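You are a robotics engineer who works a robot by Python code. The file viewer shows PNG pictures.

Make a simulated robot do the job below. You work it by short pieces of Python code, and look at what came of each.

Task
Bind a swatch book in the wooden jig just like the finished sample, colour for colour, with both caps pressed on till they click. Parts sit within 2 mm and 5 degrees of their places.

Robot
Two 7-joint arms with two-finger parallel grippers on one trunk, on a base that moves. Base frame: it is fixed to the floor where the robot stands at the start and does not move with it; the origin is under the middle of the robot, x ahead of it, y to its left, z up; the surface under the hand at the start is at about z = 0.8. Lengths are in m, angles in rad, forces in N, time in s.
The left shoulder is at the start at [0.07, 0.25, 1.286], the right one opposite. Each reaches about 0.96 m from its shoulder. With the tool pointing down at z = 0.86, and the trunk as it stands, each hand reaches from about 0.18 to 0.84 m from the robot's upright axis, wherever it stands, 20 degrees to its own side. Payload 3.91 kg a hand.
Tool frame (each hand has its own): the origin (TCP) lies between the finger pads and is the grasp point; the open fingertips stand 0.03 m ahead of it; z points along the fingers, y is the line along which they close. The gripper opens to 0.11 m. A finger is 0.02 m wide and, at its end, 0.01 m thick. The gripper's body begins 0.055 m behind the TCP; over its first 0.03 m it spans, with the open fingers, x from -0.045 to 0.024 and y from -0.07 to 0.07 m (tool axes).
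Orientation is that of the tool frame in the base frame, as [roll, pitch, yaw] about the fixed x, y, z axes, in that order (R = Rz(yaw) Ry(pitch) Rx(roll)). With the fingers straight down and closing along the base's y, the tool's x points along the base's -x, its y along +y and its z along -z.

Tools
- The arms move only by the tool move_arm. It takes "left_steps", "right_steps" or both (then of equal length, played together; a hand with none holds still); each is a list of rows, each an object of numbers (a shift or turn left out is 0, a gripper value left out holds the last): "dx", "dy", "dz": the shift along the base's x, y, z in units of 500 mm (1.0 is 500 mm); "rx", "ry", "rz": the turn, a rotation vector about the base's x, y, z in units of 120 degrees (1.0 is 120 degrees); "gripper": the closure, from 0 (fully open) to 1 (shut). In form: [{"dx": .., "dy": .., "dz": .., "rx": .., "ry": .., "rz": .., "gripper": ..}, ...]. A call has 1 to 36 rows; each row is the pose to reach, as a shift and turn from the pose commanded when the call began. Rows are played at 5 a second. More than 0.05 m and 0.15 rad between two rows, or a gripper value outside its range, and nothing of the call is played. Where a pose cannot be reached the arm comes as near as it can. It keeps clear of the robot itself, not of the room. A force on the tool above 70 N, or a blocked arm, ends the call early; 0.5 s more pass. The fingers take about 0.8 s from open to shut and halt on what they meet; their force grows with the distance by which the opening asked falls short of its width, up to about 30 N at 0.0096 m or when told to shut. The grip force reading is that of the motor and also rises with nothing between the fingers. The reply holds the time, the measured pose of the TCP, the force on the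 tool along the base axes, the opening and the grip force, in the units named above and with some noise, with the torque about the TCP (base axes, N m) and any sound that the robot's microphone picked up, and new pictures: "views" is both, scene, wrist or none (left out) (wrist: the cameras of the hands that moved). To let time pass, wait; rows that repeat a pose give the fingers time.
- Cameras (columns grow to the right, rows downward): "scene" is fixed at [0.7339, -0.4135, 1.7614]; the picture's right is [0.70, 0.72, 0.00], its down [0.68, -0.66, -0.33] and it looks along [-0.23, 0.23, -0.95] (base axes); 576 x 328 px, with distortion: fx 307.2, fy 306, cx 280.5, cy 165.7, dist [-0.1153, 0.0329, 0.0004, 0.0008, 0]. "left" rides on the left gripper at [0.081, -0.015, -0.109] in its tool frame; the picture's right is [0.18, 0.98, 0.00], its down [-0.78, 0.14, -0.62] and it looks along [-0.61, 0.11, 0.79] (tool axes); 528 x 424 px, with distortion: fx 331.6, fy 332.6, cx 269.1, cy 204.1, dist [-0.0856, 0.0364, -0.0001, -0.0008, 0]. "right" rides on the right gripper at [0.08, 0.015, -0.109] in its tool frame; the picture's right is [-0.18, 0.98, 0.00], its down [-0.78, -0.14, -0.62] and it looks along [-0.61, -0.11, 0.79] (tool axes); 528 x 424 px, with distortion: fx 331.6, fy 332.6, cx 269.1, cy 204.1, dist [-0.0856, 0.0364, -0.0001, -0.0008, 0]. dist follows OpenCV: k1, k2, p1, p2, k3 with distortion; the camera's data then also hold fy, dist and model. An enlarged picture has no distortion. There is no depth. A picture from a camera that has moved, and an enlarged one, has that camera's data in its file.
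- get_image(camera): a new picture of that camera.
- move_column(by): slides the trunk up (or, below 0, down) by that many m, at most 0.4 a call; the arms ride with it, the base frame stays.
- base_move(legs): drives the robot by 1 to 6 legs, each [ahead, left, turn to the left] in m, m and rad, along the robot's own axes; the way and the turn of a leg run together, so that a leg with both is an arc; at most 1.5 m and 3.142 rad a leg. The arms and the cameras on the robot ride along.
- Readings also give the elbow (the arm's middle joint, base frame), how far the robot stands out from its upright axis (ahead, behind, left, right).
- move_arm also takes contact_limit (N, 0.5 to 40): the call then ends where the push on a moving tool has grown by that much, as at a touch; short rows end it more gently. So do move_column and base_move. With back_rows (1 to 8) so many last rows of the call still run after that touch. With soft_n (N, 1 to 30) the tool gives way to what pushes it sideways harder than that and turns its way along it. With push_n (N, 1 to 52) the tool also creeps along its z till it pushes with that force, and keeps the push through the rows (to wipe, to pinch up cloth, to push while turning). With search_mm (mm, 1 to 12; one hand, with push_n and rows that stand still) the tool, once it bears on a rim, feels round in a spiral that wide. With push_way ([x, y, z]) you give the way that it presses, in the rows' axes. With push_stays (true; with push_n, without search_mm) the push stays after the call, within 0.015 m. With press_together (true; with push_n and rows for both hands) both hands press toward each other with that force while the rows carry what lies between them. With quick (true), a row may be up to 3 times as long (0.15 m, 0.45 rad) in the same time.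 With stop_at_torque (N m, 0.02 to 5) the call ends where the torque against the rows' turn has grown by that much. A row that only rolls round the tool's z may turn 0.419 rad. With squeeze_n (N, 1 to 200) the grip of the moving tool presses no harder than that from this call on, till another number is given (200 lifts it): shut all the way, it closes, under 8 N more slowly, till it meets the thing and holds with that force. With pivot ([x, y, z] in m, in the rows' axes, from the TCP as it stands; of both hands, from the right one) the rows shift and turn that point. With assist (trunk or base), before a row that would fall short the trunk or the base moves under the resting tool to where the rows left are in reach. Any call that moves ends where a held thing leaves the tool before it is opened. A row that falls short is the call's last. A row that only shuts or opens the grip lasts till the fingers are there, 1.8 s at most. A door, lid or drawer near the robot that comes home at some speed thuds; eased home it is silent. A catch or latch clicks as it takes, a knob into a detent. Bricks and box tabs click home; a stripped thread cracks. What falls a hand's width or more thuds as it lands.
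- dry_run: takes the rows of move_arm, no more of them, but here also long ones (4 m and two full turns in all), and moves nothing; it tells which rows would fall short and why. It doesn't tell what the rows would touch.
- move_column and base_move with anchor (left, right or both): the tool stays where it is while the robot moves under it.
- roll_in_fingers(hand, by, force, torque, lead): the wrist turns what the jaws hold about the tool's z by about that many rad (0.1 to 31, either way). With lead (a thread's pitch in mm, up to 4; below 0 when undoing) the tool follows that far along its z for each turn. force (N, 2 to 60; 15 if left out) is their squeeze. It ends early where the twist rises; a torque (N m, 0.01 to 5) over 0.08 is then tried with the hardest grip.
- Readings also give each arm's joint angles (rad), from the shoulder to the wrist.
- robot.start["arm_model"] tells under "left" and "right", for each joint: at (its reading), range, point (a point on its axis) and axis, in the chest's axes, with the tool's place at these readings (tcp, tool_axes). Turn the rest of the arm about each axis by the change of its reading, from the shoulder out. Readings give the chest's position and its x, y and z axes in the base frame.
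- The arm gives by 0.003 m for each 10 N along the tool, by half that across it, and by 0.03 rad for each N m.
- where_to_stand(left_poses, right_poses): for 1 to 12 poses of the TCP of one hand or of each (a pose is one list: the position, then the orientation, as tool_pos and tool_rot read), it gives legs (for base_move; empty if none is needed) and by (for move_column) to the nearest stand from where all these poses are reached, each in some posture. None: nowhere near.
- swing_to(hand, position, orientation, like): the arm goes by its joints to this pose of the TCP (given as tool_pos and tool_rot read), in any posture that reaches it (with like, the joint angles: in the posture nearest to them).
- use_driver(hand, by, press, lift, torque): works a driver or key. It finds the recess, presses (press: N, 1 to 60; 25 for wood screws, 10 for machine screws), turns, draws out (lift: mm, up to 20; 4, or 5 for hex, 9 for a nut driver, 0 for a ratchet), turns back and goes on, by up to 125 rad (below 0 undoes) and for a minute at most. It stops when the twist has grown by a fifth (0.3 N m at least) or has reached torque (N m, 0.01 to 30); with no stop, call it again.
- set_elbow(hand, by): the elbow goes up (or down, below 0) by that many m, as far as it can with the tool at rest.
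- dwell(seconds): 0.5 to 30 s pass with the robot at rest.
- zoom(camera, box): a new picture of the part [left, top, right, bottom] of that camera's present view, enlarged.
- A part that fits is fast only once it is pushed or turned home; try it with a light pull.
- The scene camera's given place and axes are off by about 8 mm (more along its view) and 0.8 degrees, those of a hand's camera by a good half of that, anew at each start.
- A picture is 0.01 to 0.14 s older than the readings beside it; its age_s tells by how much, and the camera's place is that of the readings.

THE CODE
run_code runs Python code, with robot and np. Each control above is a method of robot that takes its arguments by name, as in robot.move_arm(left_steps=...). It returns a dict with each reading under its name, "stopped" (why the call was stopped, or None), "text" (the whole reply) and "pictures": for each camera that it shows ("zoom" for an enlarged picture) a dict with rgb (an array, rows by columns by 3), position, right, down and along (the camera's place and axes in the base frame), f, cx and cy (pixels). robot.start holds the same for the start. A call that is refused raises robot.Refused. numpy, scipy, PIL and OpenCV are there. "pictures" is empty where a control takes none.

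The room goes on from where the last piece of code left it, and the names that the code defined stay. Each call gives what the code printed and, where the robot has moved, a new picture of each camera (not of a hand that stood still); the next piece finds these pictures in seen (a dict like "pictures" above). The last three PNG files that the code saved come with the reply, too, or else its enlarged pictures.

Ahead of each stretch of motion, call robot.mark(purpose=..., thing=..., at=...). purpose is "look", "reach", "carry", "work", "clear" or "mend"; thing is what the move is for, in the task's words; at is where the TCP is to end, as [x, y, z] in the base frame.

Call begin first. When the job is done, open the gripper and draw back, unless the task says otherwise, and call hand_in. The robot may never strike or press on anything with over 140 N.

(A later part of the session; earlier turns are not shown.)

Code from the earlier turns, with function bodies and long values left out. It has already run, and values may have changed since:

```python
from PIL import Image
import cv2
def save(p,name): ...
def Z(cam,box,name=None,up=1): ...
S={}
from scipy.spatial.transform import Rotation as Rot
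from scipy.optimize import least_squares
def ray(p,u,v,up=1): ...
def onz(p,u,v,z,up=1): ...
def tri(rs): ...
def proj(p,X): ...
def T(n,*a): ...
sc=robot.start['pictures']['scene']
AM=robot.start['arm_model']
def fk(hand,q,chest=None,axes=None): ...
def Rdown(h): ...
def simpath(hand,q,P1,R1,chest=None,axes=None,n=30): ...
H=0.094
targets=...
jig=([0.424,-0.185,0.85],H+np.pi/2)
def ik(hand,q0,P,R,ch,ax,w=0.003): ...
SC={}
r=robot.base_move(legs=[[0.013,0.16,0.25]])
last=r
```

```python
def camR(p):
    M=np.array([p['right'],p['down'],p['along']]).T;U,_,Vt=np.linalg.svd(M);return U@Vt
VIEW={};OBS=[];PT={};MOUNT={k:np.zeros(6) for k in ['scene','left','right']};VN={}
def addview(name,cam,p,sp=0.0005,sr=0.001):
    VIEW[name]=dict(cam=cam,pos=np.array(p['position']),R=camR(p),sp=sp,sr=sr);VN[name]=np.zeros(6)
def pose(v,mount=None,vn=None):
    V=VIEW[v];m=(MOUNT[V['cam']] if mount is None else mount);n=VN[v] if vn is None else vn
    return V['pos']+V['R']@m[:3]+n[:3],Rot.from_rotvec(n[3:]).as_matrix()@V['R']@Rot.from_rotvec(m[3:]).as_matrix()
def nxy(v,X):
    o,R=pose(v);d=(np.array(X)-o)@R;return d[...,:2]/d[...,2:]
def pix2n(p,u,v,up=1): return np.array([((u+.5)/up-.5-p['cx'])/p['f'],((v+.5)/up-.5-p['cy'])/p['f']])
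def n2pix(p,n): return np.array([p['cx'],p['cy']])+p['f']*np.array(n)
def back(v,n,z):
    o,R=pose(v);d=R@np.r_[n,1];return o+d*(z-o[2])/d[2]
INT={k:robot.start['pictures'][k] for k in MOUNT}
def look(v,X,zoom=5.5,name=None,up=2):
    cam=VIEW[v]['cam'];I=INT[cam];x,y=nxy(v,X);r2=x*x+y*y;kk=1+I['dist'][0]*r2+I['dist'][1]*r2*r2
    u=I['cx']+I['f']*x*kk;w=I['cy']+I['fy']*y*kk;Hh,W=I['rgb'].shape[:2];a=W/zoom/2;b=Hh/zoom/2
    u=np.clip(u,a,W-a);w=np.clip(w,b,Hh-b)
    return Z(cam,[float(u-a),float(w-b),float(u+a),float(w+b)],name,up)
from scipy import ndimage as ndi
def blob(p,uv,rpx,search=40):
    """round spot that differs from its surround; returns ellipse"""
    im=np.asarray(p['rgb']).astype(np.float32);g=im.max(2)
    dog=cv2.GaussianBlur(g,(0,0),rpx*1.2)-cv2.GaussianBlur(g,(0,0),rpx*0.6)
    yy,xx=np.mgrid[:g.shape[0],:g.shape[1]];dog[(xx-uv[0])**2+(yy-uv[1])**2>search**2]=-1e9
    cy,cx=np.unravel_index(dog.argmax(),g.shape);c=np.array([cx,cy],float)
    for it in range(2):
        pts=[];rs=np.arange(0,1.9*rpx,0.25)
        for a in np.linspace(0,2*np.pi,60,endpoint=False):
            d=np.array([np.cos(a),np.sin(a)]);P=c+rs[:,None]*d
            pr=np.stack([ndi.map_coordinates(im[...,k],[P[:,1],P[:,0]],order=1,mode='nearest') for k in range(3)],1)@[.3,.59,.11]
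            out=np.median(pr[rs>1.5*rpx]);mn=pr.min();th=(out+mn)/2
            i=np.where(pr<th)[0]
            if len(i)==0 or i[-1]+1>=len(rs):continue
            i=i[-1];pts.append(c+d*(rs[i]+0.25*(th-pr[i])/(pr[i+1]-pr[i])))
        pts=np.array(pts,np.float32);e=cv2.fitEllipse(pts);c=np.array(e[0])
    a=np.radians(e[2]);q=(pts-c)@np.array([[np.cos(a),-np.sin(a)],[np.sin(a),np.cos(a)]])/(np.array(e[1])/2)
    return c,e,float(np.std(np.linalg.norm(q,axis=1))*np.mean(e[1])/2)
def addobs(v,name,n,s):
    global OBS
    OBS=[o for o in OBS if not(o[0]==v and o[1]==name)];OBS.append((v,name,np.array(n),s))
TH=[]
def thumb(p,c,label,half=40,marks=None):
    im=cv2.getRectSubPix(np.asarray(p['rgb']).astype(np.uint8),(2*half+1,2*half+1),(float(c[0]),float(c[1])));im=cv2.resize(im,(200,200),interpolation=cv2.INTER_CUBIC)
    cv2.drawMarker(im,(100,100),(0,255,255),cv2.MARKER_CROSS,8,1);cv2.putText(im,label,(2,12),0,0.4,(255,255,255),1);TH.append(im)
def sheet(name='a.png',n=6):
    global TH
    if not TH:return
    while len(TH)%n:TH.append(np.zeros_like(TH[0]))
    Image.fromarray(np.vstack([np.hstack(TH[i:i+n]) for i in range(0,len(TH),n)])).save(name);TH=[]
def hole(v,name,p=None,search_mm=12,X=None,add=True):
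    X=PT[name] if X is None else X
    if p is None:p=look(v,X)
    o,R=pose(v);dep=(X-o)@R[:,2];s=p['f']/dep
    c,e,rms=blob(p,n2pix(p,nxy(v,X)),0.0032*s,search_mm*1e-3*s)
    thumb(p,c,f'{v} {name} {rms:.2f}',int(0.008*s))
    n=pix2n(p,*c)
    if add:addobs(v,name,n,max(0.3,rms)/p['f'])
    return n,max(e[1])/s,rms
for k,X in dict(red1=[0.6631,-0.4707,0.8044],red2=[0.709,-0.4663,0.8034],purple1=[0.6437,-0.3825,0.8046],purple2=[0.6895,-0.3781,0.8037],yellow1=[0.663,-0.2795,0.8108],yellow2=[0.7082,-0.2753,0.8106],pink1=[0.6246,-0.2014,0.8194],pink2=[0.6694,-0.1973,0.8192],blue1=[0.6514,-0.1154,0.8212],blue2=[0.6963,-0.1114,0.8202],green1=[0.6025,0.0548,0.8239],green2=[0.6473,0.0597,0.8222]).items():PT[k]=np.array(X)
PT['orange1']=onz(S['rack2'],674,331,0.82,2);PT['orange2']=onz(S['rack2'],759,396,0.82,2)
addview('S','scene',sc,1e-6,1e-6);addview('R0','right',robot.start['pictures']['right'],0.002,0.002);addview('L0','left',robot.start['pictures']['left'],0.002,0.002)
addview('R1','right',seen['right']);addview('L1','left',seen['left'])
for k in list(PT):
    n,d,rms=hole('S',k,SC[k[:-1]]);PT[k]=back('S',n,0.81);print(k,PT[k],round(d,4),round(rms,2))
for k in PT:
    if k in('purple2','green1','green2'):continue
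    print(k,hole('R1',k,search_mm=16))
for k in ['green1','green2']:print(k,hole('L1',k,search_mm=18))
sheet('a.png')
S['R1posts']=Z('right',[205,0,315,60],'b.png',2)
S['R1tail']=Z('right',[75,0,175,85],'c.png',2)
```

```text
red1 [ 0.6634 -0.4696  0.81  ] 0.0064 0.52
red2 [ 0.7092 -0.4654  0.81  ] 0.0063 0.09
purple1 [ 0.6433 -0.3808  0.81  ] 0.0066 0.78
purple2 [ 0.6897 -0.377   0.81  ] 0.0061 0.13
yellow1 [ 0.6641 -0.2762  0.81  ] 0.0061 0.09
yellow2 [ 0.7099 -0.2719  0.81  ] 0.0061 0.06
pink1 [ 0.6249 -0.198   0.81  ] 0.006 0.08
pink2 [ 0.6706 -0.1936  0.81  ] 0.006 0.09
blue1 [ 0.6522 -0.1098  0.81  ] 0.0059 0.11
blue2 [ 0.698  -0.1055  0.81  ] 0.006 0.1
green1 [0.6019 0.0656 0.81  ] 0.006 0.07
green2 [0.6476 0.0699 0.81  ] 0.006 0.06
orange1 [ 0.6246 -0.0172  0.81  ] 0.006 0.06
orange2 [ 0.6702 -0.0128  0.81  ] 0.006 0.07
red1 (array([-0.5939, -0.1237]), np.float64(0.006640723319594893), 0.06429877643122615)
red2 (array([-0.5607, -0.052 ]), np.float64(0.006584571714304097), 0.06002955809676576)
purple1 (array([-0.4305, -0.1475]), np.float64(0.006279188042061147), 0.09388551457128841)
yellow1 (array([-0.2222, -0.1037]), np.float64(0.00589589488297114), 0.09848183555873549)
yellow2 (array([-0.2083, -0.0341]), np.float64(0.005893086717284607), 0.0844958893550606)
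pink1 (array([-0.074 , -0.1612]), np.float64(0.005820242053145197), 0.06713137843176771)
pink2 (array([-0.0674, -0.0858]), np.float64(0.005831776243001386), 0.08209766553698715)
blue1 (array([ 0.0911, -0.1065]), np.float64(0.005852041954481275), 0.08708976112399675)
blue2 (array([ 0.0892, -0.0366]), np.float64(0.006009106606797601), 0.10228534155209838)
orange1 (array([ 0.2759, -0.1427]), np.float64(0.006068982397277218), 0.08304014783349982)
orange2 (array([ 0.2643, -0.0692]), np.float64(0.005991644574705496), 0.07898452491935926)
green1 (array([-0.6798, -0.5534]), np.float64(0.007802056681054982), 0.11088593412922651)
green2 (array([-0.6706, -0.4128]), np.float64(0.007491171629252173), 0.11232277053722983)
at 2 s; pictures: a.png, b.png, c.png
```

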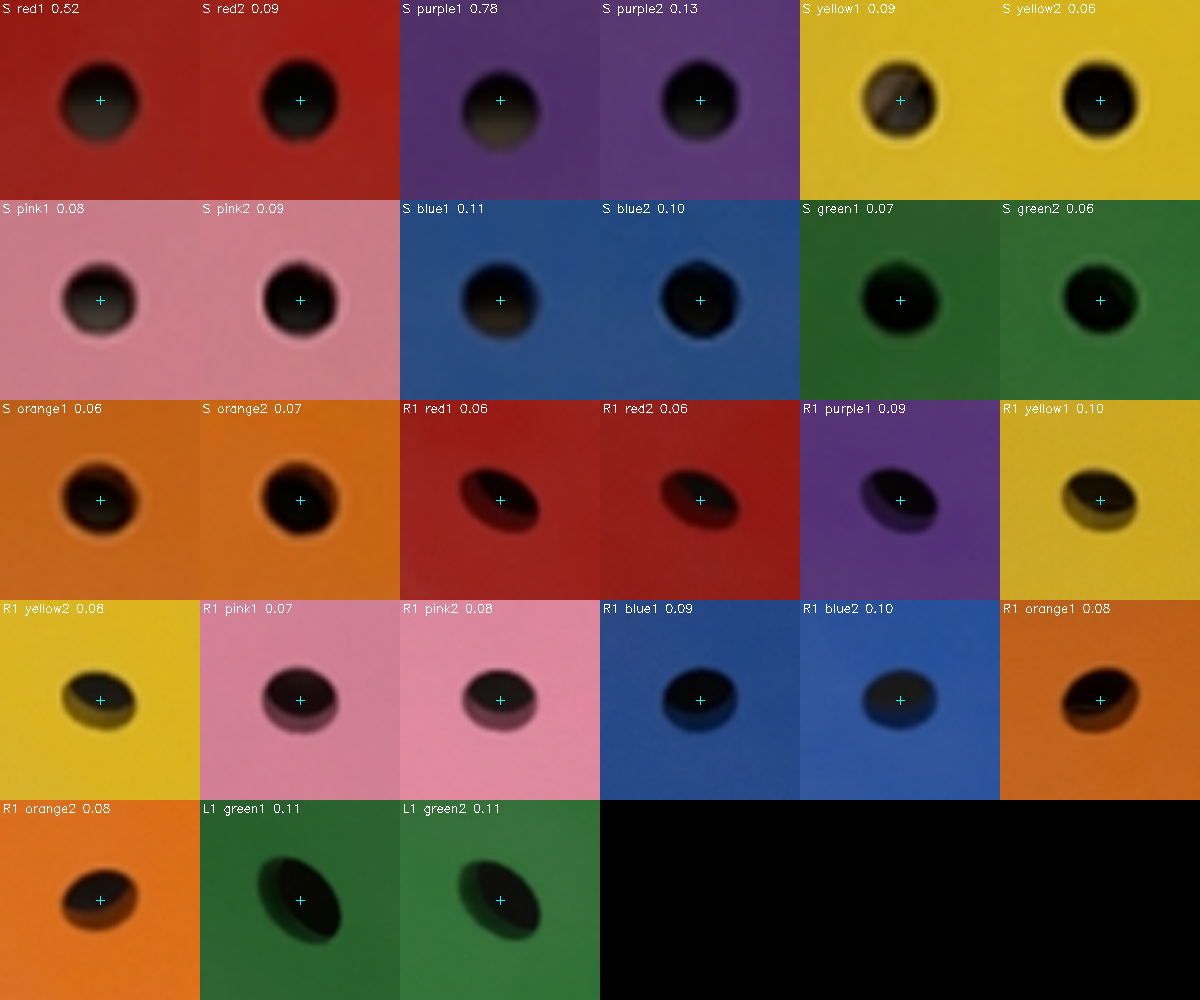

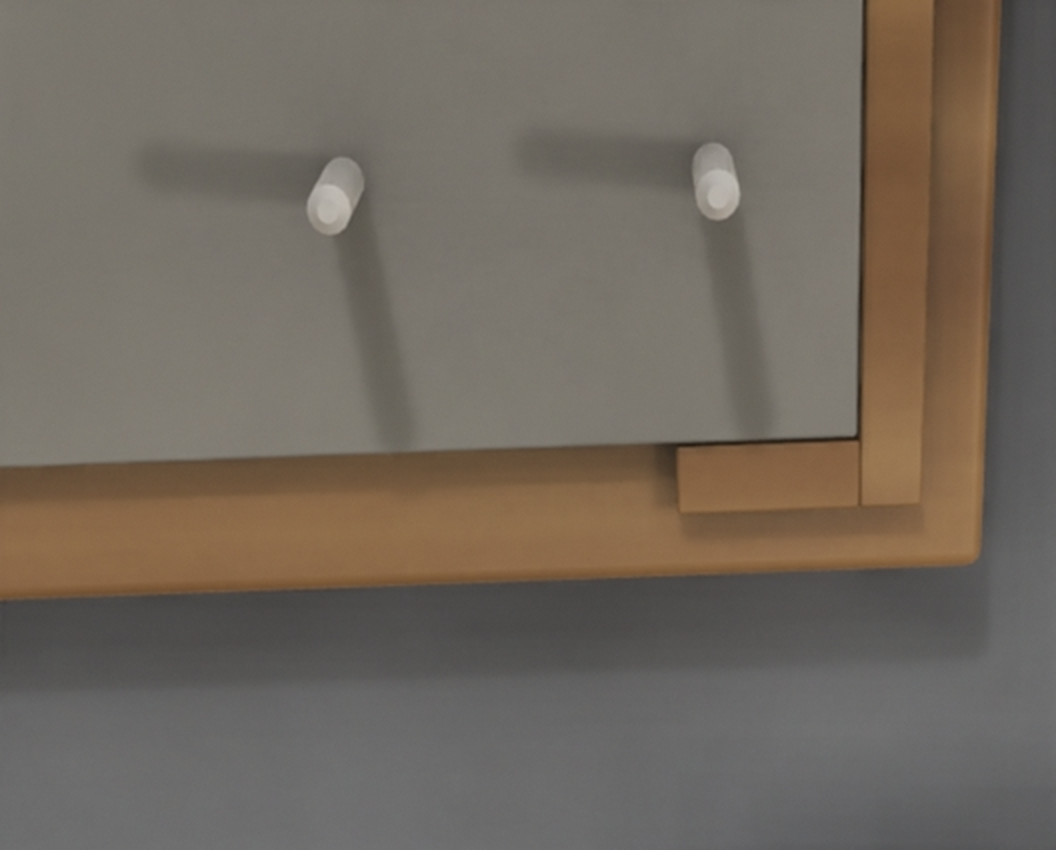

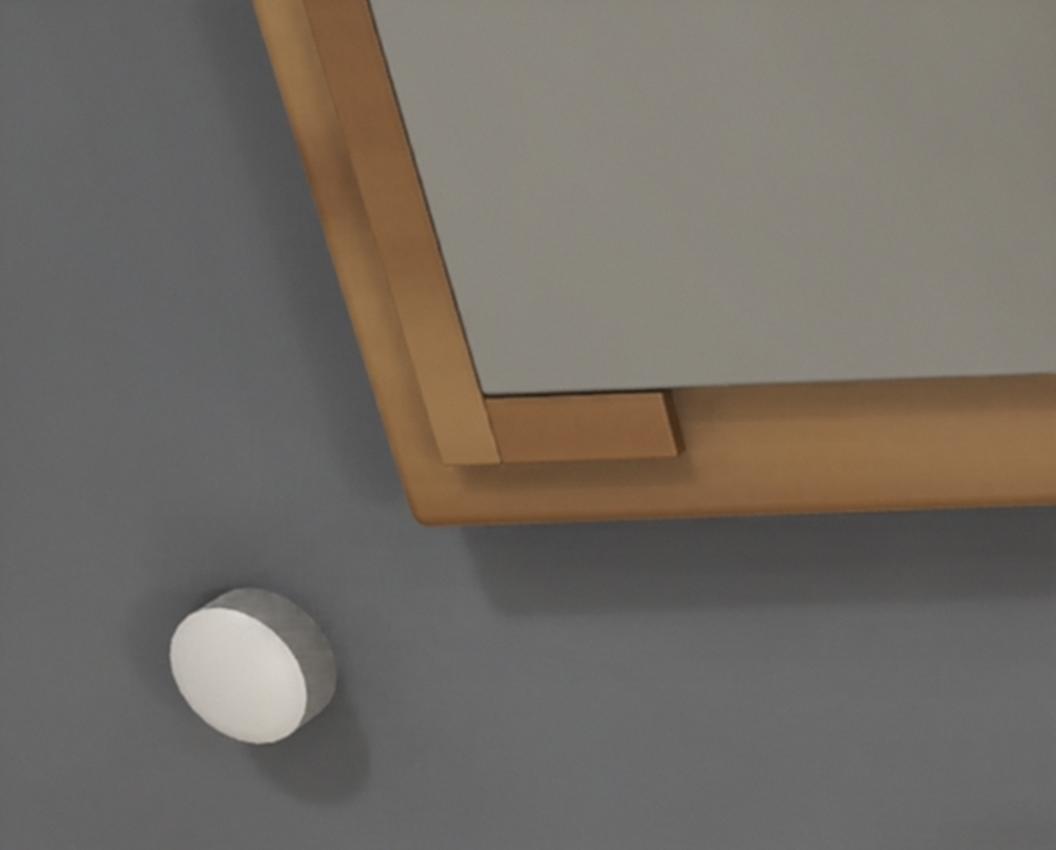

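```python
def ellfit(pts):
    pts=np.array(pts,np.float32)
    for it in range(4):
        e=cv2.fitEllipse(pts);c=np.array(e[0]);a=np.radians(e[2]);q=(pts-c)@np.array([[np.cos(a),-np.sin(a)],[np.sin(a),np.cos(a)]])/(np.array(e[1])/2)
        res=(np.linalg.norm(q,axis=1)-1)*np.mean(e[1])/2
        if it<3: pts=pts[np.abs(res)<max(0.25,2*res.std())]
    return c,e,float(res.std())
def blob(p,uv,rpx,search=40):
    im=np.asarray(p['rgb']).astype(np.float32);g=im.max(2)
    dog=cv2.GaussianBlur(g,(0,0),rpx*1.2)-cv2.GaussianBlur(g,(0,0),rpx*0.6)
    yy,xx=np.mgrid[:g.shape[0],:g.shape[1]];dog[(xx-uv[0])**2+(yy-uv[1])**2>search**2]=-1e9
    cy,cx=np.unravel_index(dog.argmax(),g.shape);c=np.array([cx,cy],float)
    rr=np.hypot(xx-cx,yy-cy);ch=np.median(im[(rr>1.5*rpx)&(rr<2*rpx)],0).argmax();g=im[...,ch]
    for it in range(3):
        pts=[];rs=np.arange(0,1.8*rpx,0.25)
        for a in np.linspace(0,2*np.pi,60,endpoint=False):
            d=np.array([np.cos(a),np.sin(a)]);P=c+rs[:,None]*d
            pr=ndi.map_coordinates(g,[P[:,1],P[:,0]],order=1,mode='nearest')
            out=np.median(pr[rs>1.5*rpx]);th=0.72*out
            i=np.where((pr<th)&(rs<1.55*rpx))[0]
            if len(i)==0 or pr[i[-1]+1]<th:continue
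            i=i[-1];pts.append(c+d*(rs[i]+0.25*(th-pr[i])/(pr[i+1]-pr[i])))
        c,e,rms=ellfit(pts)
    return c,e,rms
def disc(p,uv,rpx,lo=0.55,hi=1.35):
    g=cv2.GaussianBlur(np.asarray(p['rgb']).astype(np.float32).mean(2),(0,0),0.6);c=np.array(uv,float)
    for it in range(3):
        pts=[];rs=np.arange(lo*rpx,hi*rpx,0.1)
        for a in np.linspace(0,2*np.pi,60,endpoint=False):
            d=np.array([np.cos(a),np.sin(a)]);P=c+rs[:,None]*d
            pr=ndi.gaussian_filter1d(ndi.map_coordinates(g,[P[:,1],P[:,0]],order=1,mode='nearest'),5,order=1,mode='nearest')
            pts.append(P[pr.argmin()])
        c,e,rms=ellfit(pts)
    return c,e,rms
def capfit(v,name,p=None,X=None,add=True):
    X=PT[name] if X is None else X
    if p is None:p=look(v,X)
    o,R=pose(v);s=p['f']/((X-o)@R[:,2]);uv=n2pix(p,nxy(v,X))
    g=cv2.GaussianBlur(np.asarray(p['rgb']).astype(np.float32).min(2),(0,0),0.005*s);yy,xx=np.mgrid[:g.shape[0],:g.shape[1]];g[np.hypot(xx-uv[0],yy-uv[1])>0.02*s]=0
    cy,cx=np.unravel_index(g.argmax(),g.shape)
    c,e,rms=disc(p,(cx,cy),0.0095*s);thumb(p,c,f'{v} {name} {rms:.2f}',int(0.018*s));n=pix2n(p,*c)
    if add:addobs(v,name,n,max(.4,rms)/p['f'])
    return n,max(e[1])/s,rms
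def man(v,name,p,u,w,up=2,s=0.7):
    n=pix2n(p,u,w,up);addobs(v,name,n,s/p['f']);thumb(p,n2pix(p,n),f'{v} {name}',16)
    if name not in PT:PT[name]=back(v,n,0.81)
HOLES=[k for k in PT]
for k in HOLES:
    hole('S',k,SC[k[:-1]])
    if k not in('purple2','green1','green2'):hole('R1',k,search_mm=16)
for k in ['red1','red2','purple1','purple2','yellow1','yellow2']:hole('R0',k,S['rrack'],8)
TH=[]
for k,uv in dict(blue1=(498,394),blue2=(504,479),green1=(893,358),green2=(872,448),pink1=(295,301),yellow1=(127,355),yellow2=(159,446),orange1=(704,373),orange2=(696,461)).items():
    cc,e,rms=blob(S['lrack'],np.array(uv)/2,3.3,3);addobs('L0',k,pix2n(S['lrack'],*cc),0.3/S['lrack']['f'])
PT['tipA']=np.array([0.4217,-0.1618,0.8359]);PT['tipB']=np.array([0.426,-0.2079,0.8367]);PT['cap1']=np.array([0.5111,-0.4065,0.8027]);PT['cap2']=np.array([0.793,-0.198,0.805])
man('S','tipA',S['posts'],652,224);man('S','tipB',S['posts'],500,385);man('R0','tipA',S['rposts'],716,433);man('R0','tipB',S['rposts'],349,534);man('R1','tipA',S['R1posts'],718,197);man('R1','tipB',S['R1posts'],328,212)
man('S','g1',S['posts'],604,127);man('S','g2',S['posts'],825,302);man('R0','g1',S['rposts'],789,105);man('R0','g2',S['rposts'],713,575);man('R1','g2',S['R1posts'],856,436)
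man('S','g3',S['cap1'],519,130);man('R1','g3',S['R1tail'],485,393)
for a_ in [('S','cap1',SC['cap1']),('S','cap2',SC['cap2']),('R0','cap1',S['rrack']),('R1','cap1'),('R1','cap2')]:print(a_[:2],capfit(*a_))
sheet()
EXTRA=[]
def BA(verbose=True):
    names=sorted({o[1] for o in OBS});views=list(VIEW);cams=list(MOUNT)
    def unpack(x):
        i=0
        for c_ in cams:MOUNT[c_]=x[i:i+6];i+=6
        for v in views:VN[v]=x[i:i+6];i+=6
        for n in names:PT[n]=x[i:i+3];i+=3
    x0=np.concatenate([MOUNT[c_] for c_ in cams]+[VN[v] for v in views]+[PT[n] for n in names]);P0={n:PT[n].copy() for n in names}
    by={v:[o for o in OBS if o[0]==v] for v in views}
    def f(x):
        unpack(x.copy());r=[]
        for c_ in cams:
            r.append(MOUNT[c_]/(np.array([.006,.006,.01,.01,.01,.01])*(1 if c_=='scene' else 0.55)))
        for v in views:
            r.append(VN[v]/np.array([VIEW[v]['sp']]*3+[VIEW[v]['sr']]*3))
            if by[v]:r.append(((nxy(v,np.array([PT[o[1]] for o in by[v]]))-np.array([o[2] for o in by[v]]))/np.array([o[3] for o in by[v]])[:,None]).ravel())
        zs=np.array([PT[k][2] for k in HOLES]);r.append((zs-zs.mean())/0.0001)
        ds=np.array([np.linalg.norm(PT[k]-PT[k[:-1]+'2']) for k in HOLES if k[-1]=='1']+[np.linalg.norm(PT['tipA']-PT['tipB'])]);r.append((ds-ds.mean())/0.00005)
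        r.append(np.array([PT['tipA'][2]-PT['tipB'][2],PT['cap1'][2]-PT['cap2'][2],PT['g1'][2]-PT['g2'][2],PT['g3'][2]-PT['g2'][2]])/0.0001)
        for e in EXTRA:r.append(np.atleast_1d(e()))
        r.append(np.concatenate([(PT[n]-P0[n])/0.1 for n in names]))
        return np.concatenate(r)
    s=least_squares(f,x0,x_scale=1e-3,loss='soft_l1',f_scale=2,max_nfev=15);unpack(s.x)
    cov=np.linalg.inv(s.jac.T@s.jac);sd=np.sqrt(np.diag(cov));i0=6*len(cams)+6*len(views)
    print('cost',round(s.cost,1),'nobs',len(OBS))
    for i,c_ in enumerate(cams):print(c_,MOUNT[c_],sd[6*i:6*i+6])
    for v in views:
        e=[(round(float(np.linalg.norm(nxy(v,PT[o[1]])-o[2])/o[3]),1),o[1]) for o in by[v]]
        if e:print(v,(VN[v]*1000).round(1),max(e))
    if verbose:
        for i,n in enumerate(names):
            if verbose is True or any(n.startswith(w) for w in verbose):print(n,PT[n],sd[i0+3*i:i0+3*i+3])
    print('pitch',np.linalg.norm(PT['tipA']-PT['tipB']))
BA()
```

```text
('S', 'cap1') (array([-0.1552,  0.1612]), np.float64(0.01889198604033257), 0.08302439470759315)
('S', 'cap2') (array([0.2087, 0.2234]), np.float64(0.019293817025490306), 0.09714343602519471)
('R0', 'cap1') (array([ 0.1256, -0.22  ]), np.float64(0.018582693248594597), 0.07709338912106625)
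('R1', 'cap1') (array([-0.5446, -0.4211]), np.float64(0.021889028935878237), 0.09019579698709217)
('R1', 'cap2') (array([-0.0787,  0.0759]), np.float64(0.018263349462380552), 0.10405443871074106)
cost 463.8 nobs 60
scene [-0.0001  0.0002  0.0013 -0.0002 -0.0003 -0.0001] [0.004  0.004  0.0056 0.0031 0.0036 0.0033]
left [ 0.005  -0.0002  0.0022 -0.0002  0.0024  0.0003] [0.0034 0.0026 0.004  0.0047 0.0048 0.0032]
right [ 0.0025  0.0019 -0.0041 -0.0014  0.001   0.0004] [0.0028 0.0026 0.0038 0.0024 0.0027 0.0027]
S [-0.  0. -0. -0. -0.  0.] (8.7, 'tipB')
R0 [-0.7 -0.7  0.8 -0.4 -0.2  0.2] (13.1, 'g1')
L0 [-1.8  1.8 -0.8  0.7  0.8  0.4] (9.7, 'yellow1')
R1 [-0.6  3.1  3.4  1.4 -1.   0.1] (15.0, 'g3')
L1 [ 1.1  3.6 -1.   1.5 -0.3  0.8] (4.5, 'green1')
blue1 [ 0.652  -0.1107  0.8098] [0.0036 0.0031 0.0049]
blue2 [ 0.6975 -0.1062  0.8097] [0.0038 0.0031 0.0049]
cap1 [ 0.5125 -0.4058  0.804 ] [0.0033 0.0032 0.0049]
cap2 [ 0.7929 -0.1985  0.804 ] [0.0043 0.0032 0.0049]
g1 [ 0.3888 -0.1447  0.8101] [0.0031 0.0029 0.0051]
g2 [ 0.4498 -0.1391  0.8102] [0.0031 0.003  0.0051]
g3 [ 0.4702 -0.3586  0.8102] [0.0032 0.0031 0.0051]
green1 [0.6019 0.0641 0.8103] [0.0034 0.0036 0.0049]
green2 [0.6473 0.0682 0.81  ] [0.0036 0.0037 0.0049]
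orange1 [ 0.6245 -0.018   0.8098] [0.0034 0.0033 0.0049]
orange2 [ 0.6699 -0.0136  0.8097] [0.0036 0.0034 0.0049]
pink1 [ 0.6248 -0.1985  0.8098] [0.0035 0.003  0.0049]
pink2 [ 0.6703 -0.1941  0.8098] [0.0037 0.003  0.0049]
purple1 [ 0.6437 -0.3811  0.8098] [0.0037 0.0033 0.0049]
purple2 [ 0.6892 -0.3771  0.8097] [0.0039 0.0033 0.0049]
red1 [ 0.6634 -0.4693  0.8097] [0.0038 0.0036 0.0049]
red2 [ 0.7089 -0.465   0.8096] [0.0041 0.0037 0.0049]
tipA [ 0.4226 -0.1619  0.8368] [0.0029 0.0028 0.005 ]
tipB [ 0.427  -0.2074  0.8368] [0.003  0.0028 0.005 ]
yellow1 [ 0.6639 -0.2764  0.8097] [0.0037 0.003  0.0049]
yellow2 [ 0.7094 -0.2719  0.8096] [0.0039 0.0031 0.0049]
pitch 0.045697814616415755
at 2 s; pictures: a.png
```

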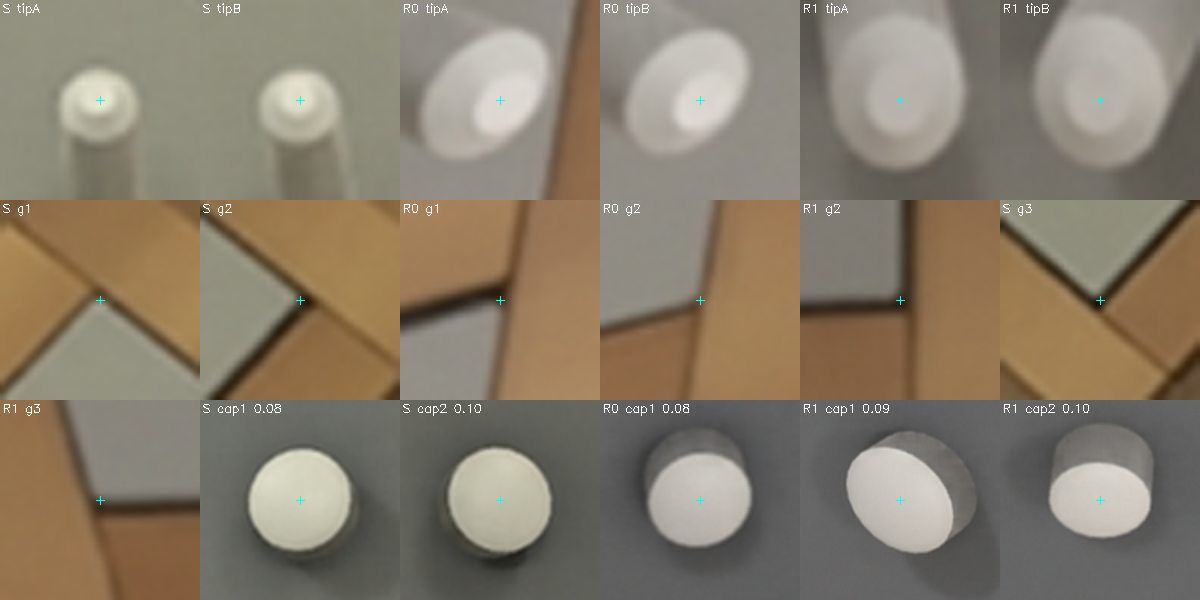

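```python
for k in MOUNT:MOUNT[k]=np.r_[MOUNT[k][:6],0,0]
def pose(v):
    V=VIEW[v];m=MOUNT[V['cam']];n=VN[v]
    return V['pos']+V['R']@m[:3]+n[:3],cv2.Rodrigues(np.array(n[3:]))[0]@V['R']@cv2.Rodrigues(np.array(m[3:6]))[0]
def fs(v):
    m=MOUNT[VIEW[v]['cam']];return np.array([1+m[6],1+m[6]+m[7]])
def nxy(v,X):
    o,R=pose(v);d=(np.array(X)-o)@R;return d[...,:2]/d[...,2:]*fs(v)
def back(v,n,z):
    o,R=pose(v);d=R@np.r_[np.array(n)/fs(v),1];return o+d*(z-o[2])/d[2]
def BA(verbose=True,iters=6,showviews=8):
    names=sorted({o[1] for o in OBS});views=[v for v in VIEW if any(o[0]==v for o in OBS)];cams=list(MOUNT)
    def unpack(x):
        i=0
        for c_ in cams:MOUNT[c_]=x[i:i+8];i+=8
        for v in views:VN[v]=x[i:i+6];i+=6
        for n in names:PT[n]=x[i:i+3];i+=3
    x=np.concatenate([MOUNT[c_] for c_ in cams]+[VN[v] for v in views]+[PT[n] for n in names]);P0={n:PT[n].copy() for n in names}
    by={v:[o for o in OBS if o[0]==v] for v in views}
    def f(x):
        unpack(x.copy());r=[]
        for v in views:r.append(((nxy(v,np.array([PT[o[1]] for o in by[v]]))-np.array([o[2] for o in by[v]]))/np.array([o[3] for o in by[v]])[:,None]).ravel())
        for c_ in cams:
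            r.append(MOUNT[c_]/np.r_[np.array([.006,.006,.01,.01,.01,.01])*(1 if c_=='scene' else 0.55),0.005,0.003])
        for v in views:r.append(VN[v]/np.array([VIEW[v]['sp']]*3+[VIEW[v]['sr']]*3))
        zs=np.array([PT[k][2] for k in HOLES]);r.append((zs-zs.mean())/0.0001)
        ds=np.array([np.linalg.norm(PT[k]-PT[k[:-1]+'2']) for k in HOLES if k[-1]=='1']+[np.linalg.norm(PT['tipA']-PT['tipB'])]);r.append((ds-ds.mean())/0.00005)
        r.append(np.array([PT['tipA'][2]-PT['tipB'][2],PT['cap1'][2]-PT['cap2'][2],PT['g1'][2]-PT['g2'][2],PT['g3'][2]-PT['g2'][2]])/0.0001)
        for e in EXTRA:r.append(np.atleast_1d(e()))
        r.append(np.concatenate([(PT[n]-P0[n])/0.1 for n in names]))
        return np.concatenate(r)
    for it in range(iters):
        r=f(x);J=np.array([(f(x+1e-6*e)-r)/1e-6 for e in np.eye(len(x))]).T
        w=np.ones(len(r))
        if it>1:w[:2*len(OBS)]=1/np.sqrt(np.maximum(1,np.abs(r[:2*len(OBS)])/2))
        J=J*w[:,None];x=x-np.linalg.solve(J.T@J,J.T@(r*w))
    r=f(x);sd=np.sqrt(np.diag(np.linalg.inv(J.T@J)));i0=8*len(cams)+6*len(views)
    print('chi2',round(r@r,1),'nobs',len(OBS))
    for i,c_ in enumerate(cams):print(c_,MOUNT[c_],sd[8*i:8*i+8])
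    for v in views[-showviews:]:
        e=[(round(float(np.linalg.norm(nxy(v,PT[o[1]])-o[2])/o[3]),1),o[1]) for o in by[v]]
        print(v,(VN[v]*1000).round(1),max(e))
    if verbose:
        for i,n in enumerate(names):
            if verbose is True or any(n.startswith(w) for w in verbose):print(n,PT[n],sd[i0+3*i:i0+3*i+3])
    print('pitch',np.linalg.norm(PT['tipA']-PT['tipB']))
BA()
```

```text
chi2 13.3 nobs 60
scene [-0.0028  0.0067  0.0104  0.0017 -0.0023 -0.0001  0.0016 -0.0009] [0.0036 0.0039 0.0056 0.0037 0.003  0.0031 0.0045 0.0015]
left [ 0.0011 -0.0007 -0.0012  0.0022 -0.0019 -0.0053 -0.0002  0.0004] [0.0024 0.0025 0.0038 0.004  0.0033 0.0029 0.0044 0.0026]
right [ 0.0009  0.0017 -0.0023 -0.0071 -0.0039  0.0002 -0.002  -0.0003] [0.0023 0.0024 0.0036 0.0025 0.0024 0.0025 0.0028 0.002 ]
S [ 0. -0. -0. -0.  0.  0.] (0.8, 'g2')
R0 [ 0.2  0.1 -0.7 -0.1 -0.6 -0.1] (0.6, 'g2')
L0 [-0.6 -0.1 -0.2 -0.8  0.3  0.2] (0.3, 'pink1')
R1 [ 0.   0.   0.1 -0.1 -0.1 -0.1] (0.4, 'orange2')
L1 [ 0.  0.  0.  0. -0.  0.] (0.0, 'green2')
blue1 [ 0.6508 -0.1197  0.8144] [0.0035 0.0024 0.0041]
blue2 [ 0.6957 -0.1154  0.8143] [0.0037 0.0025 0.0041]
cap1 [ 0.5129 -0.4096  0.81  ] [0.0033 0.003  0.0041]
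cap2 [ 0.7893 -0.2066  0.81  ] [0.0041 0.0027 0.0041]
g1 [ 0.3927 -0.1544  0.8182] [0.0029 0.0023 0.0041]
g2 [ 0.4523 -0.1487  0.8182] [0.003  0.0023 0.0041]
g3 [ 0.4727 -0.3637  0.8182] [0.0032 0.0028 0.0041]
green1 [0.6011 0.0527 0.8144] [0.0033 0.0025 0.0041]
green2 [0.646  0.0569 0.8144] [0.0035 0.0025 0.0041]
orange1 [ 0.6235 -0.0286  0.8144] [0.0034 0.0024 0.0041]
orange2 [ 0.6684 -0.0243  0.8144] [0.0036 0.0025 0.0041]
pink1 [ 0.624  -0.2061  0.8143] [0.0034 0.0025 0.0041]
pink2 [ 0.6689 -0.2019  0.8143] [0.0036 0.0026 0.0041]
purple1 [ 0.643  -0.3862  0.8143] [0.0036 0.003  0.0041]
purple2 [ 0.6879 -0.3819  0.8144] [0.0038 0.0031 0.0041]
red1 [ 0.6623 -0.473   0.8144] [0.0038 0.0034 0.0041]
red2 [ 0.7072 -0.4688  0.8144] [0.004  0.0034 0.0041]
tipA [ 0.4243 -0.1693  0.844 ] [0.0029 0.0023 0.004 ]
tipB [ 0.4286 -0.2142  0.844 ] [0.0029 0.0024 0.004 ]
yellow1 [ 0.6627 -0.2829  0.8144] [0.0036 0.0027 0.0041]
yellow2 [ 0.7076 -0.2786  0.8144] [0.0038 0.0028 0.0041]
pitch 0.04508084781149839
at 2 s; pictures: none, as the robot has not moved
```

```python
def frame(k):
    a,b=PT[k+'1'],PT[k+'2'];u=(b-a);u[2]=0;u/=np.linalg.norm(u);return (a+b)/2,u,np.array([-u[1],u[0],0])
def loc(k,X):
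    o,u,w=frame(k);return ((X-o)@np.array([u,w,[0,0,1]]).T*1000).round(1)
zc=PT['blue1'][2]
for k,key,uvs in [('blue','rack2',[(277,360),(358,270),(730,559),(466,352),(478,360),(490,369),(597,451),(610,461)]),('green','rack2',[(590,122),(663,38),(908,215),(837,302),(609,208),(621,217),(729,296),(741,305)]),('yellow','rack3',[(178,258),(282,139),(691,479),(586,608),(278,349),(293,361),(425,477),(441,489)]),('pink','rack3',[(409,148),(510,32),(765,237),(665,358),(432,173),(448,185),(575,292),(591,303)]),('red','rack1',[(246,258),(368,118),(747,464),(625,612),(470,209),(488,226),(624,351),(643,368)])]:
    print(k,np.arctan2(frame(k)[1][1],frame(k)[1][0]).round(4),[tuple(map(float,loc(k,back('S',pix2n(S[key],*uv,2),zc))[:2])) for uv in uvs])
d=PT['tipA']-PT['tipB'];print('jig heading',np.arctan2(d[1],d[0])-np.pi/2);d=PT['g2']-PT['g3'];print(np.arctan2(d[1],d[0])-np.pi/2)
ch=np.array(last['chest position']);ax=np.array(last['chest axes']).T
o,u,w=frame('blue');Ppre=o+[0,0,0.03+0.06]
q1,e=ik('right',[0.9,0.8,-1.2,1.5,1.2,-1.0,0.75],Ppre,Rdown(0.095),ch,ax);print(q1,e)
q0=np.array(last['right_joint angles'])
for s in np.linspace(0,1,9):
    P,R,pts=fk('right',q0+s*(q1-q0),ch,ax);print(P,R[:,2],pts[3])
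q=q1
for k,(P,h) in targets.items():
    q,e,el,cl=simpath('right',q,P,Rdown(h),ch,ax,n=12);print(k,q.round(2),round(e,3),el.round(2),round(cl,3))
    q,e,el,cl=simpath('right',q,jig[0],Rdown(jig[1]),ch,ax,n=12);print('  jig',q.round(2),round(e,3),el.round(2),round(cl,3))
S['f1']=Z('right',[105,140,195,230],'a.png',2);S['f2']=Z('right',[360,105,450,195],'b.png',2)
S['rail']=look('R1',(PT['pink1']+PT['blue1'])/2,5,'c.png')
```

```text
blue 0.0949 [(-162.6, -27.3), (-162.5, 27.4), (37.0, 27.4), (-103.3, 28.1), (-97.2, 28.5), (-90.7, 28.7), (-33.6, 29.0), (-26.8, 29.1)]
green 0.0933 [(-95.8, -27.3), (-96.3, 27.2), (37.1, 27.4), (37.4, -26.1), (-64.2, -54.9), (-57.6, -54.9), (0.3, -54.2), (6.7, -54.2)]
yellow 0.0939 [(-140.2, -27.1), (-140.7, 27.0), (37.4, 27.5), (37.2, -27.2), (-94.2, -28.5), (-87.7, -28.3), (-29.6, -29.0), (-23.1, -28.5)]
pink 0.0941 [(-74.2, -27.2), (-74.3, 27.3), (37.4, 27.5), (37.3, -26.8), (-62.6, -28.8), (-55.7, -28.5), (0.4, -29.0), (6.9, -28.4)]
red 0.094 [(-118.1, -27.3), (-118.6, 27.5), (37.4, 27.6), (37.2, -26.8), (-75.9, 28.0), (-68.2, 27.9), (-12.1, 27.7), (-4.4, 27.8)]
jig heading 0.09487807328590403
0.09434667208157532
[ 0.9923  1.0256 -1.2398  1.5128  1.2894 -1.3834  0.6116] 1.5426538163353962e-05
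[ 0.4531 -0.1789  1.1483] [ 0.0008  0.0003 -1.    ] [ 0.2057 -0.3324  1.5676]
[ 0.4789 -0.2208  1.1364] [ 0.0555  0.0532 -0.9971] [ 0.1881 -0.3825  1.5149]
[ 0.5005 -0.2536  1.1095] [ 0.0842  0.0967 -0.9918] [ 0.1824 -0.4196  1.4535]
[ 0.5217 -0.2715  1.0708] [ 0.0886  0.1313 -0.9874] [ 0.1899 -0.4422  1.3883]
[ 0.5452 -0.2716  1.0258] [ 0.0731  0.1537 -0.9854] [ 0.2109 -0.4496  1.3244]
[ 0.5725 -0.2533  0.9811] [ 0.0448  0.158  -0.9864] [ 0.2438 -0.4419  1.2666]
[ 0.6034 -0.2188  0.9428] [ 0.0141  0.137  -0.9905] [ 0.2863 -0.4198  1.2194]
[ 0.6373 -0.1721  0.916 ] [-0.0058  0.0849 -0.9964] [ 0.3348 -0.3847  1.1861]
[ 0.6732 -0.1175  0.9043] [ 0.  0. -1.] [ 0.3851 -0.3382  1.1687]
blue [ 0.92  0.96 -1.27  1.41  1.25 -1.28  0.59] 0.0 [ 0.39 -0.32  1.14] 0.168
  jig [ 0.73  1.49 -1.47  2.13  1.07 -1.   -0.64] 0.0 [ 0.25 -0.44  1.25] 0.079
yellow [ 0.92  1.12 -1.29  1.21  1.42 -1.18  0.23] 0.0 [ 0.36 -0.37  1.17] 0.081
  jig [ 0.73  1.49 -1.47  2.13  1.07 -1.   -0.64] 0.0 [ 0.25 -0.44  1.25] 0.079
red [ 0.89  1.2  -1.32  0.81  1.67 -1.13 -0.29] 0.0 [ 0.34 -0.38  1.19] 0.078
  jig [ 0.73  1.49 -1.47  2.13  1.07 -1.   -0.64] 0.0 [ 0.25 -0.44  1.25] 0.078
green [ 0.89  0.75 -1.26  1.6   1.08 -1.42  0.96] 0.0 [ 0.42 -0.25  1.1 ] 0.086
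  jig [ 0.73  1.49 -1.47  2.13  1.07 -1.   -0.64] 0.0 [ 0.25 -0.44  1.25] 0.079
pink [ 0.88  1.15 -1.3   1.48  1.32 -1.19  0.49] 0.0 [ 0.35 -0.37  1.17] 0.082
  jig [ 0.73  1.49 -1.47  2.13  1.07 -1.   -0.64] 0.0 [ 0.25 -0.44  1.25] 0.079
cover [ 0.54  1.86 -1.69  2.02  1.2  -0.46 -1.05] 0.0 [ 0.16 -0.45  1.37] 0.069
  jig [ 0.73  1.49 -1.47  2.13  1.07 -1.   -0.64] 0.0 [ 0.25 -0.44  1.25] 0.069
cap1 [ 0.73  1.54 -1.46  1.52  1.59 -0.84 -0.67] 0.0 [ 0.24 -0.44  1.26] 0.073
  jig [ 0.73  1.49 -1.47  2.13  1.07 -1.   -0.64] 0.0 [ 0.25 -0.44  1.25] 0.073
cap2 [ 1.05  0.73 -1.25  0.69  1.36 -1.25  0.08] 0.0 [ 0.45 -0.24  1.14] 0.084
  jig [ 0.72  1.49 -1.46  2.13  1.07 -1.   -0.64] 0.0 [ 0.25 -0.44  1.25] 0.079
at 2 s; pictures: a.png, b.png, c.png
```

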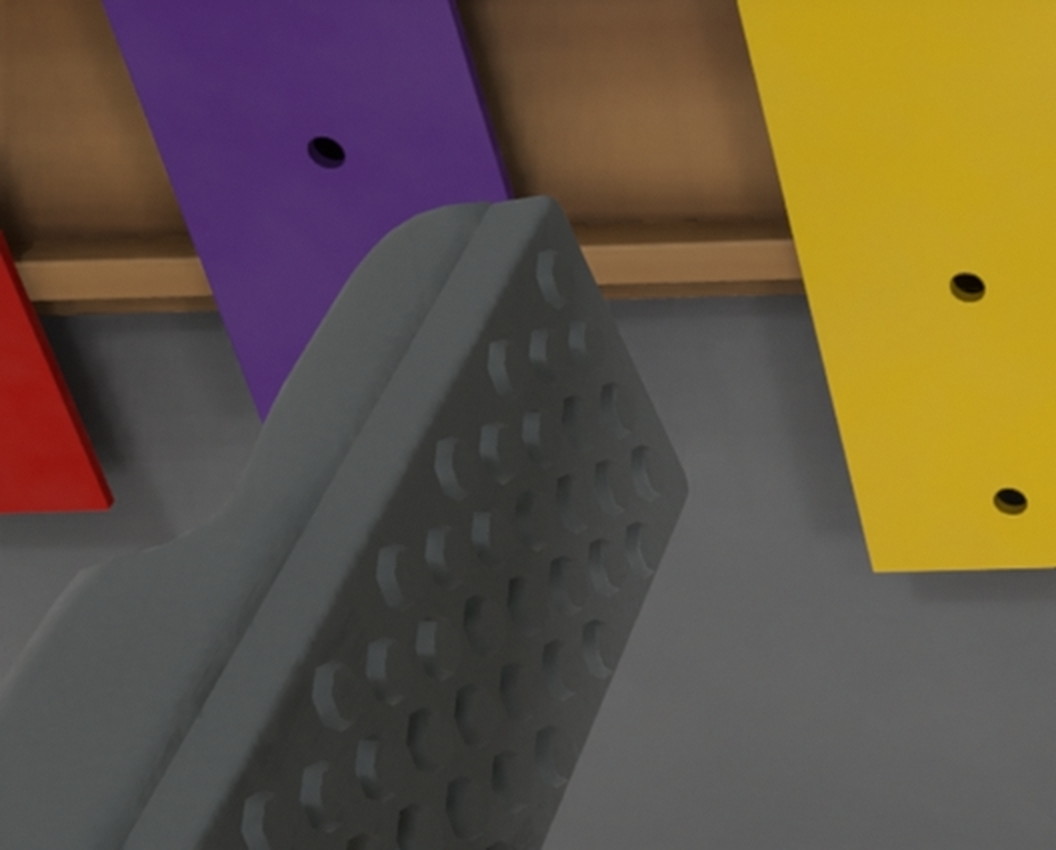

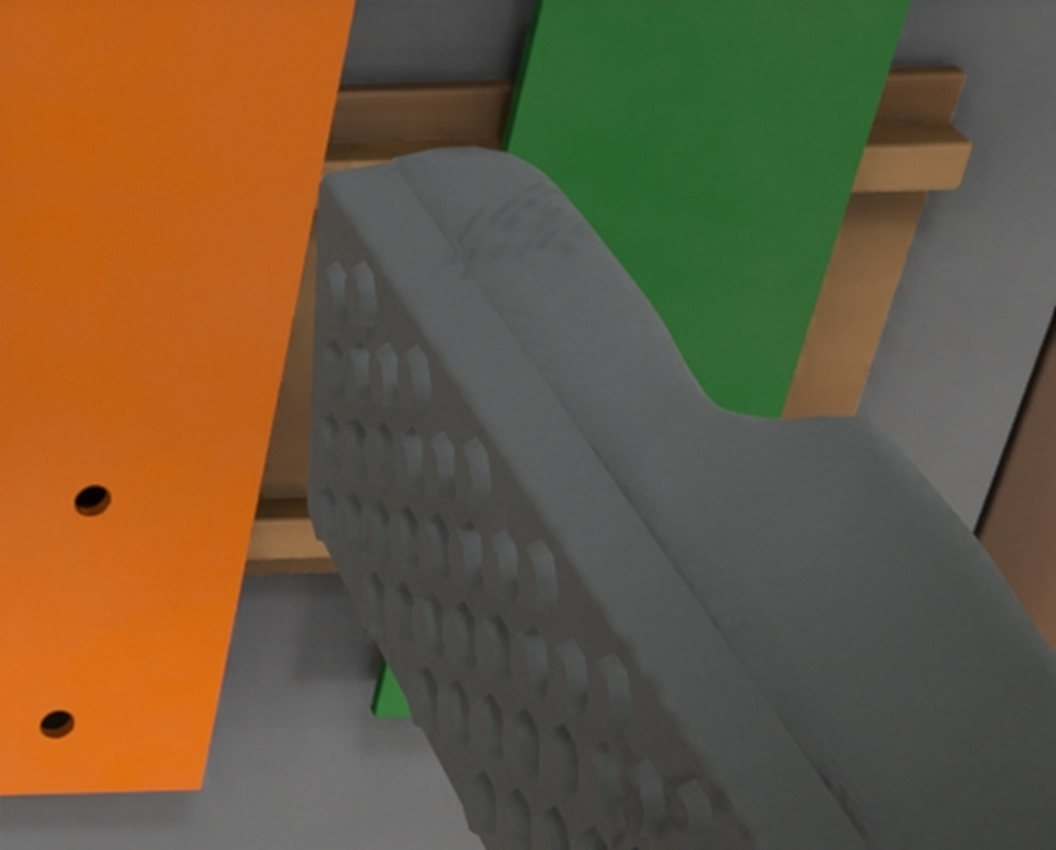

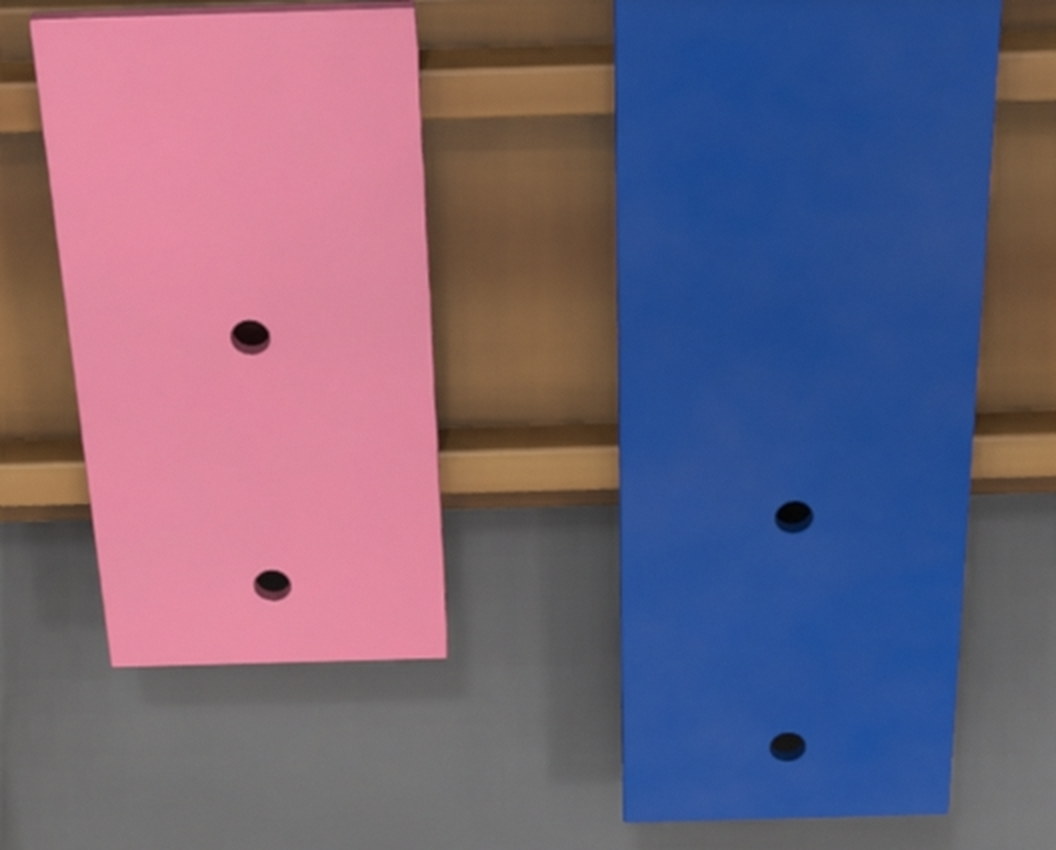

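```python
PAIRS=[]
def addpair(r,p):
    Rt=Rot.from_euler('xyz',r['right_tool_rot']).as_matrix();PAIRS.append((Rt.T@(p['position']-np.array(r['right_tool_pos'])),Rt.T@camR(p)))
addpair(robot.start,robot.start['pictures']['right']);addpair(last,S['rail'])
print([p[0] for p in PAIRS],last['right_tool_rot'])
o,u,w=frame('blue');Ppre=o+[0,0,0.03+0.06]
q1,e=ik('right',[0.78,0.8,-0.85,1.5,1.0,-1.5,0.6],Ppre,Rdown(0.0945),ch,ax);print(q1,e)
for s in np.linspace(0,1,7):
    P,R,pts=fk('right',q0+s*(q1-q0),ch,ax);print(P,R[:,2],pts[3])
q=q1
for k,(P,h) in targets.items():
    q,e,el,cl=simpath('right',q,P,Rdown(h),ch,ax,n=12);print(k,q.round(2),round(e,3),el.round(2),round(cl,3))
    q,e,el,cl=simpath('right',q,jig[0],Rdown(jig[1]),ch,ax,n=12)
print('  jig',q.round(2),round(e,3),el.round(2),round(cl,3))
robot.mark(purpose='reach',thing='blue swatch',at=[float(x) for x in o+[0,0,0.0255]])
last=robot.swing_to(hand='right',position=[float(x) for x in Ppre],orientation=[np.pi,0,-np.pi+0.0945],like=[float(x) for x in q1])
print(last['text'])
```

```text
[array([ 0.081 ,  0.0137, -0.1083]), array([ 0.0798,  0.0152, -0.1076])] [3.141, 0.0, -2.899]
[ 0.7259  0.936  -0.8206  1.5127  1.1117 -1.557   0.5445] 6.826919060309775e-06
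[ 0.4531 -0.1789  1.1483] [ 0.0008  0.0003 -1.    ] [ 0.2057 -0.3324  1.5676]
[ 0.4925 -0.2234  1.1308] [ 0.0656  0.0478 -0.9967] [ 0.1955 -0.3963  1.4918]
[ 0.5277 -0.2552  1.0931] [ 0.0969  0.0779 -0.9923] [ 0.201  -0.4355  1.4034]
[ 0.5626 -0.2639  1.041 ] [ 0.0955  0.093  -0.9911] [ 0.2236 -0.4475  1.3119]
[ 0.5992 -0.2434  0.9846] [ 0.0688  0.0902 -0.9936] [ 0.2618 -0.4315  1.2269]
[ 0.637  -0.1932  0.9356] [ 0.0304  0.062  -0.9976] [ 0.3113 -0.3891  1.1568]
[ 0.6732 -0.1175  0.9043] [-0. -0. -1.] [ 0.3657 -0.3237  1.1083]
blue [ 0.67  0.88 -0.85  1.41  1.06 -1.45  0.51] 0.0 [ 0.36 -0.31  1.08] 0.184
yellow [ 0.65  1.05 -0.84  1.21  1.23 -1.33  0.19] 0.0 [ 0.34 -0.36  1.13] 0.08
red [ 0.66  1.15 -0.85  0.81  1.42 -1.24 -0.29] 0.0 [ 0.32 -0.38  1.15] 0.077
green [ 0.63  0.63 -0.85  1.6   0.86 -1.62  0.82] 0.0 [ 0.37 -0.23  1.02] 0.085
pink [ 0.55  1.06 -0.8   1.48  1.15 -1.36  0.43] 0.0 [ 0.32 -0.36  1.12] 0.08
cover [ 0.03  1.87 -1.31  2.02  1.13 -0.31 -0.88] 0.0 [ 0.22 -0.44  1.38] 0.072
cap1 [ 0.25  1.53 -0.96  1.52  1.57 -0.85 -0.67] 0.0 [ 0.23 -0.44  1.26] 0.073
cap2 [ 0.91  0.67 -0.81  0.69  1.01 -1.37  0.03] 0.0 [ 0.43 -0.23  1.1 ] 0.083
  jig [ 0.22  1.47 -0.93  2.13  1.06 -1.05 -0.67] 0.0 [ 0.24 -0.44  1.23] 0.078
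time: 6.4
left_tool_pos: [0.5374, 0.2587, 1.061]
left_tool_rot: [3.14, -0.001, -2.898]
left_contact_force: [-0.7, -0.1, -0.8]
left_ft_torque: [-0.02, -0.03, -0.02]
left_width: 0.1101
left_finger_force: 0.0
left_joint angles: [1.452, 0.237, -1.508, 1.632, -1.686, 1.613, -1.752]
left_elbow: [0.3621, 0.5898, 1.2419]
right_tool_pos: [0.6729, -0.1173, 0.9025]
right_tool_rot: [3.139, 0.0, -3.046]
right_contact_force: [-0.3, 0.4, -0.4]
right_ft_torque: [-0.01, 0.0, 0.01]
right_width: 0.11
right_finger_force: 0.1
right_joint angles: [0.71, 0.939, -0.806, 1.536, 1.105, -1.562, 0.557]
right_elbow: [0.3598, -0.3225, 1.1079]
trunk travel left (down, up): [-0.721, 0.219]
robot x, y, heading: [-0.0078, 0.1619, 0.244]
stands out: [0.644, 0.29, 0.386, 0.649]
chest position: [-0.0019, 0.163, 1.2857]
chest axes: [[0.9708, 0.2397, -0.004], [-0.2397, 0.9709, 0.0015], [0.0043, -0.0005, 1.0]]
at 6 s; pictures: scene, right
```

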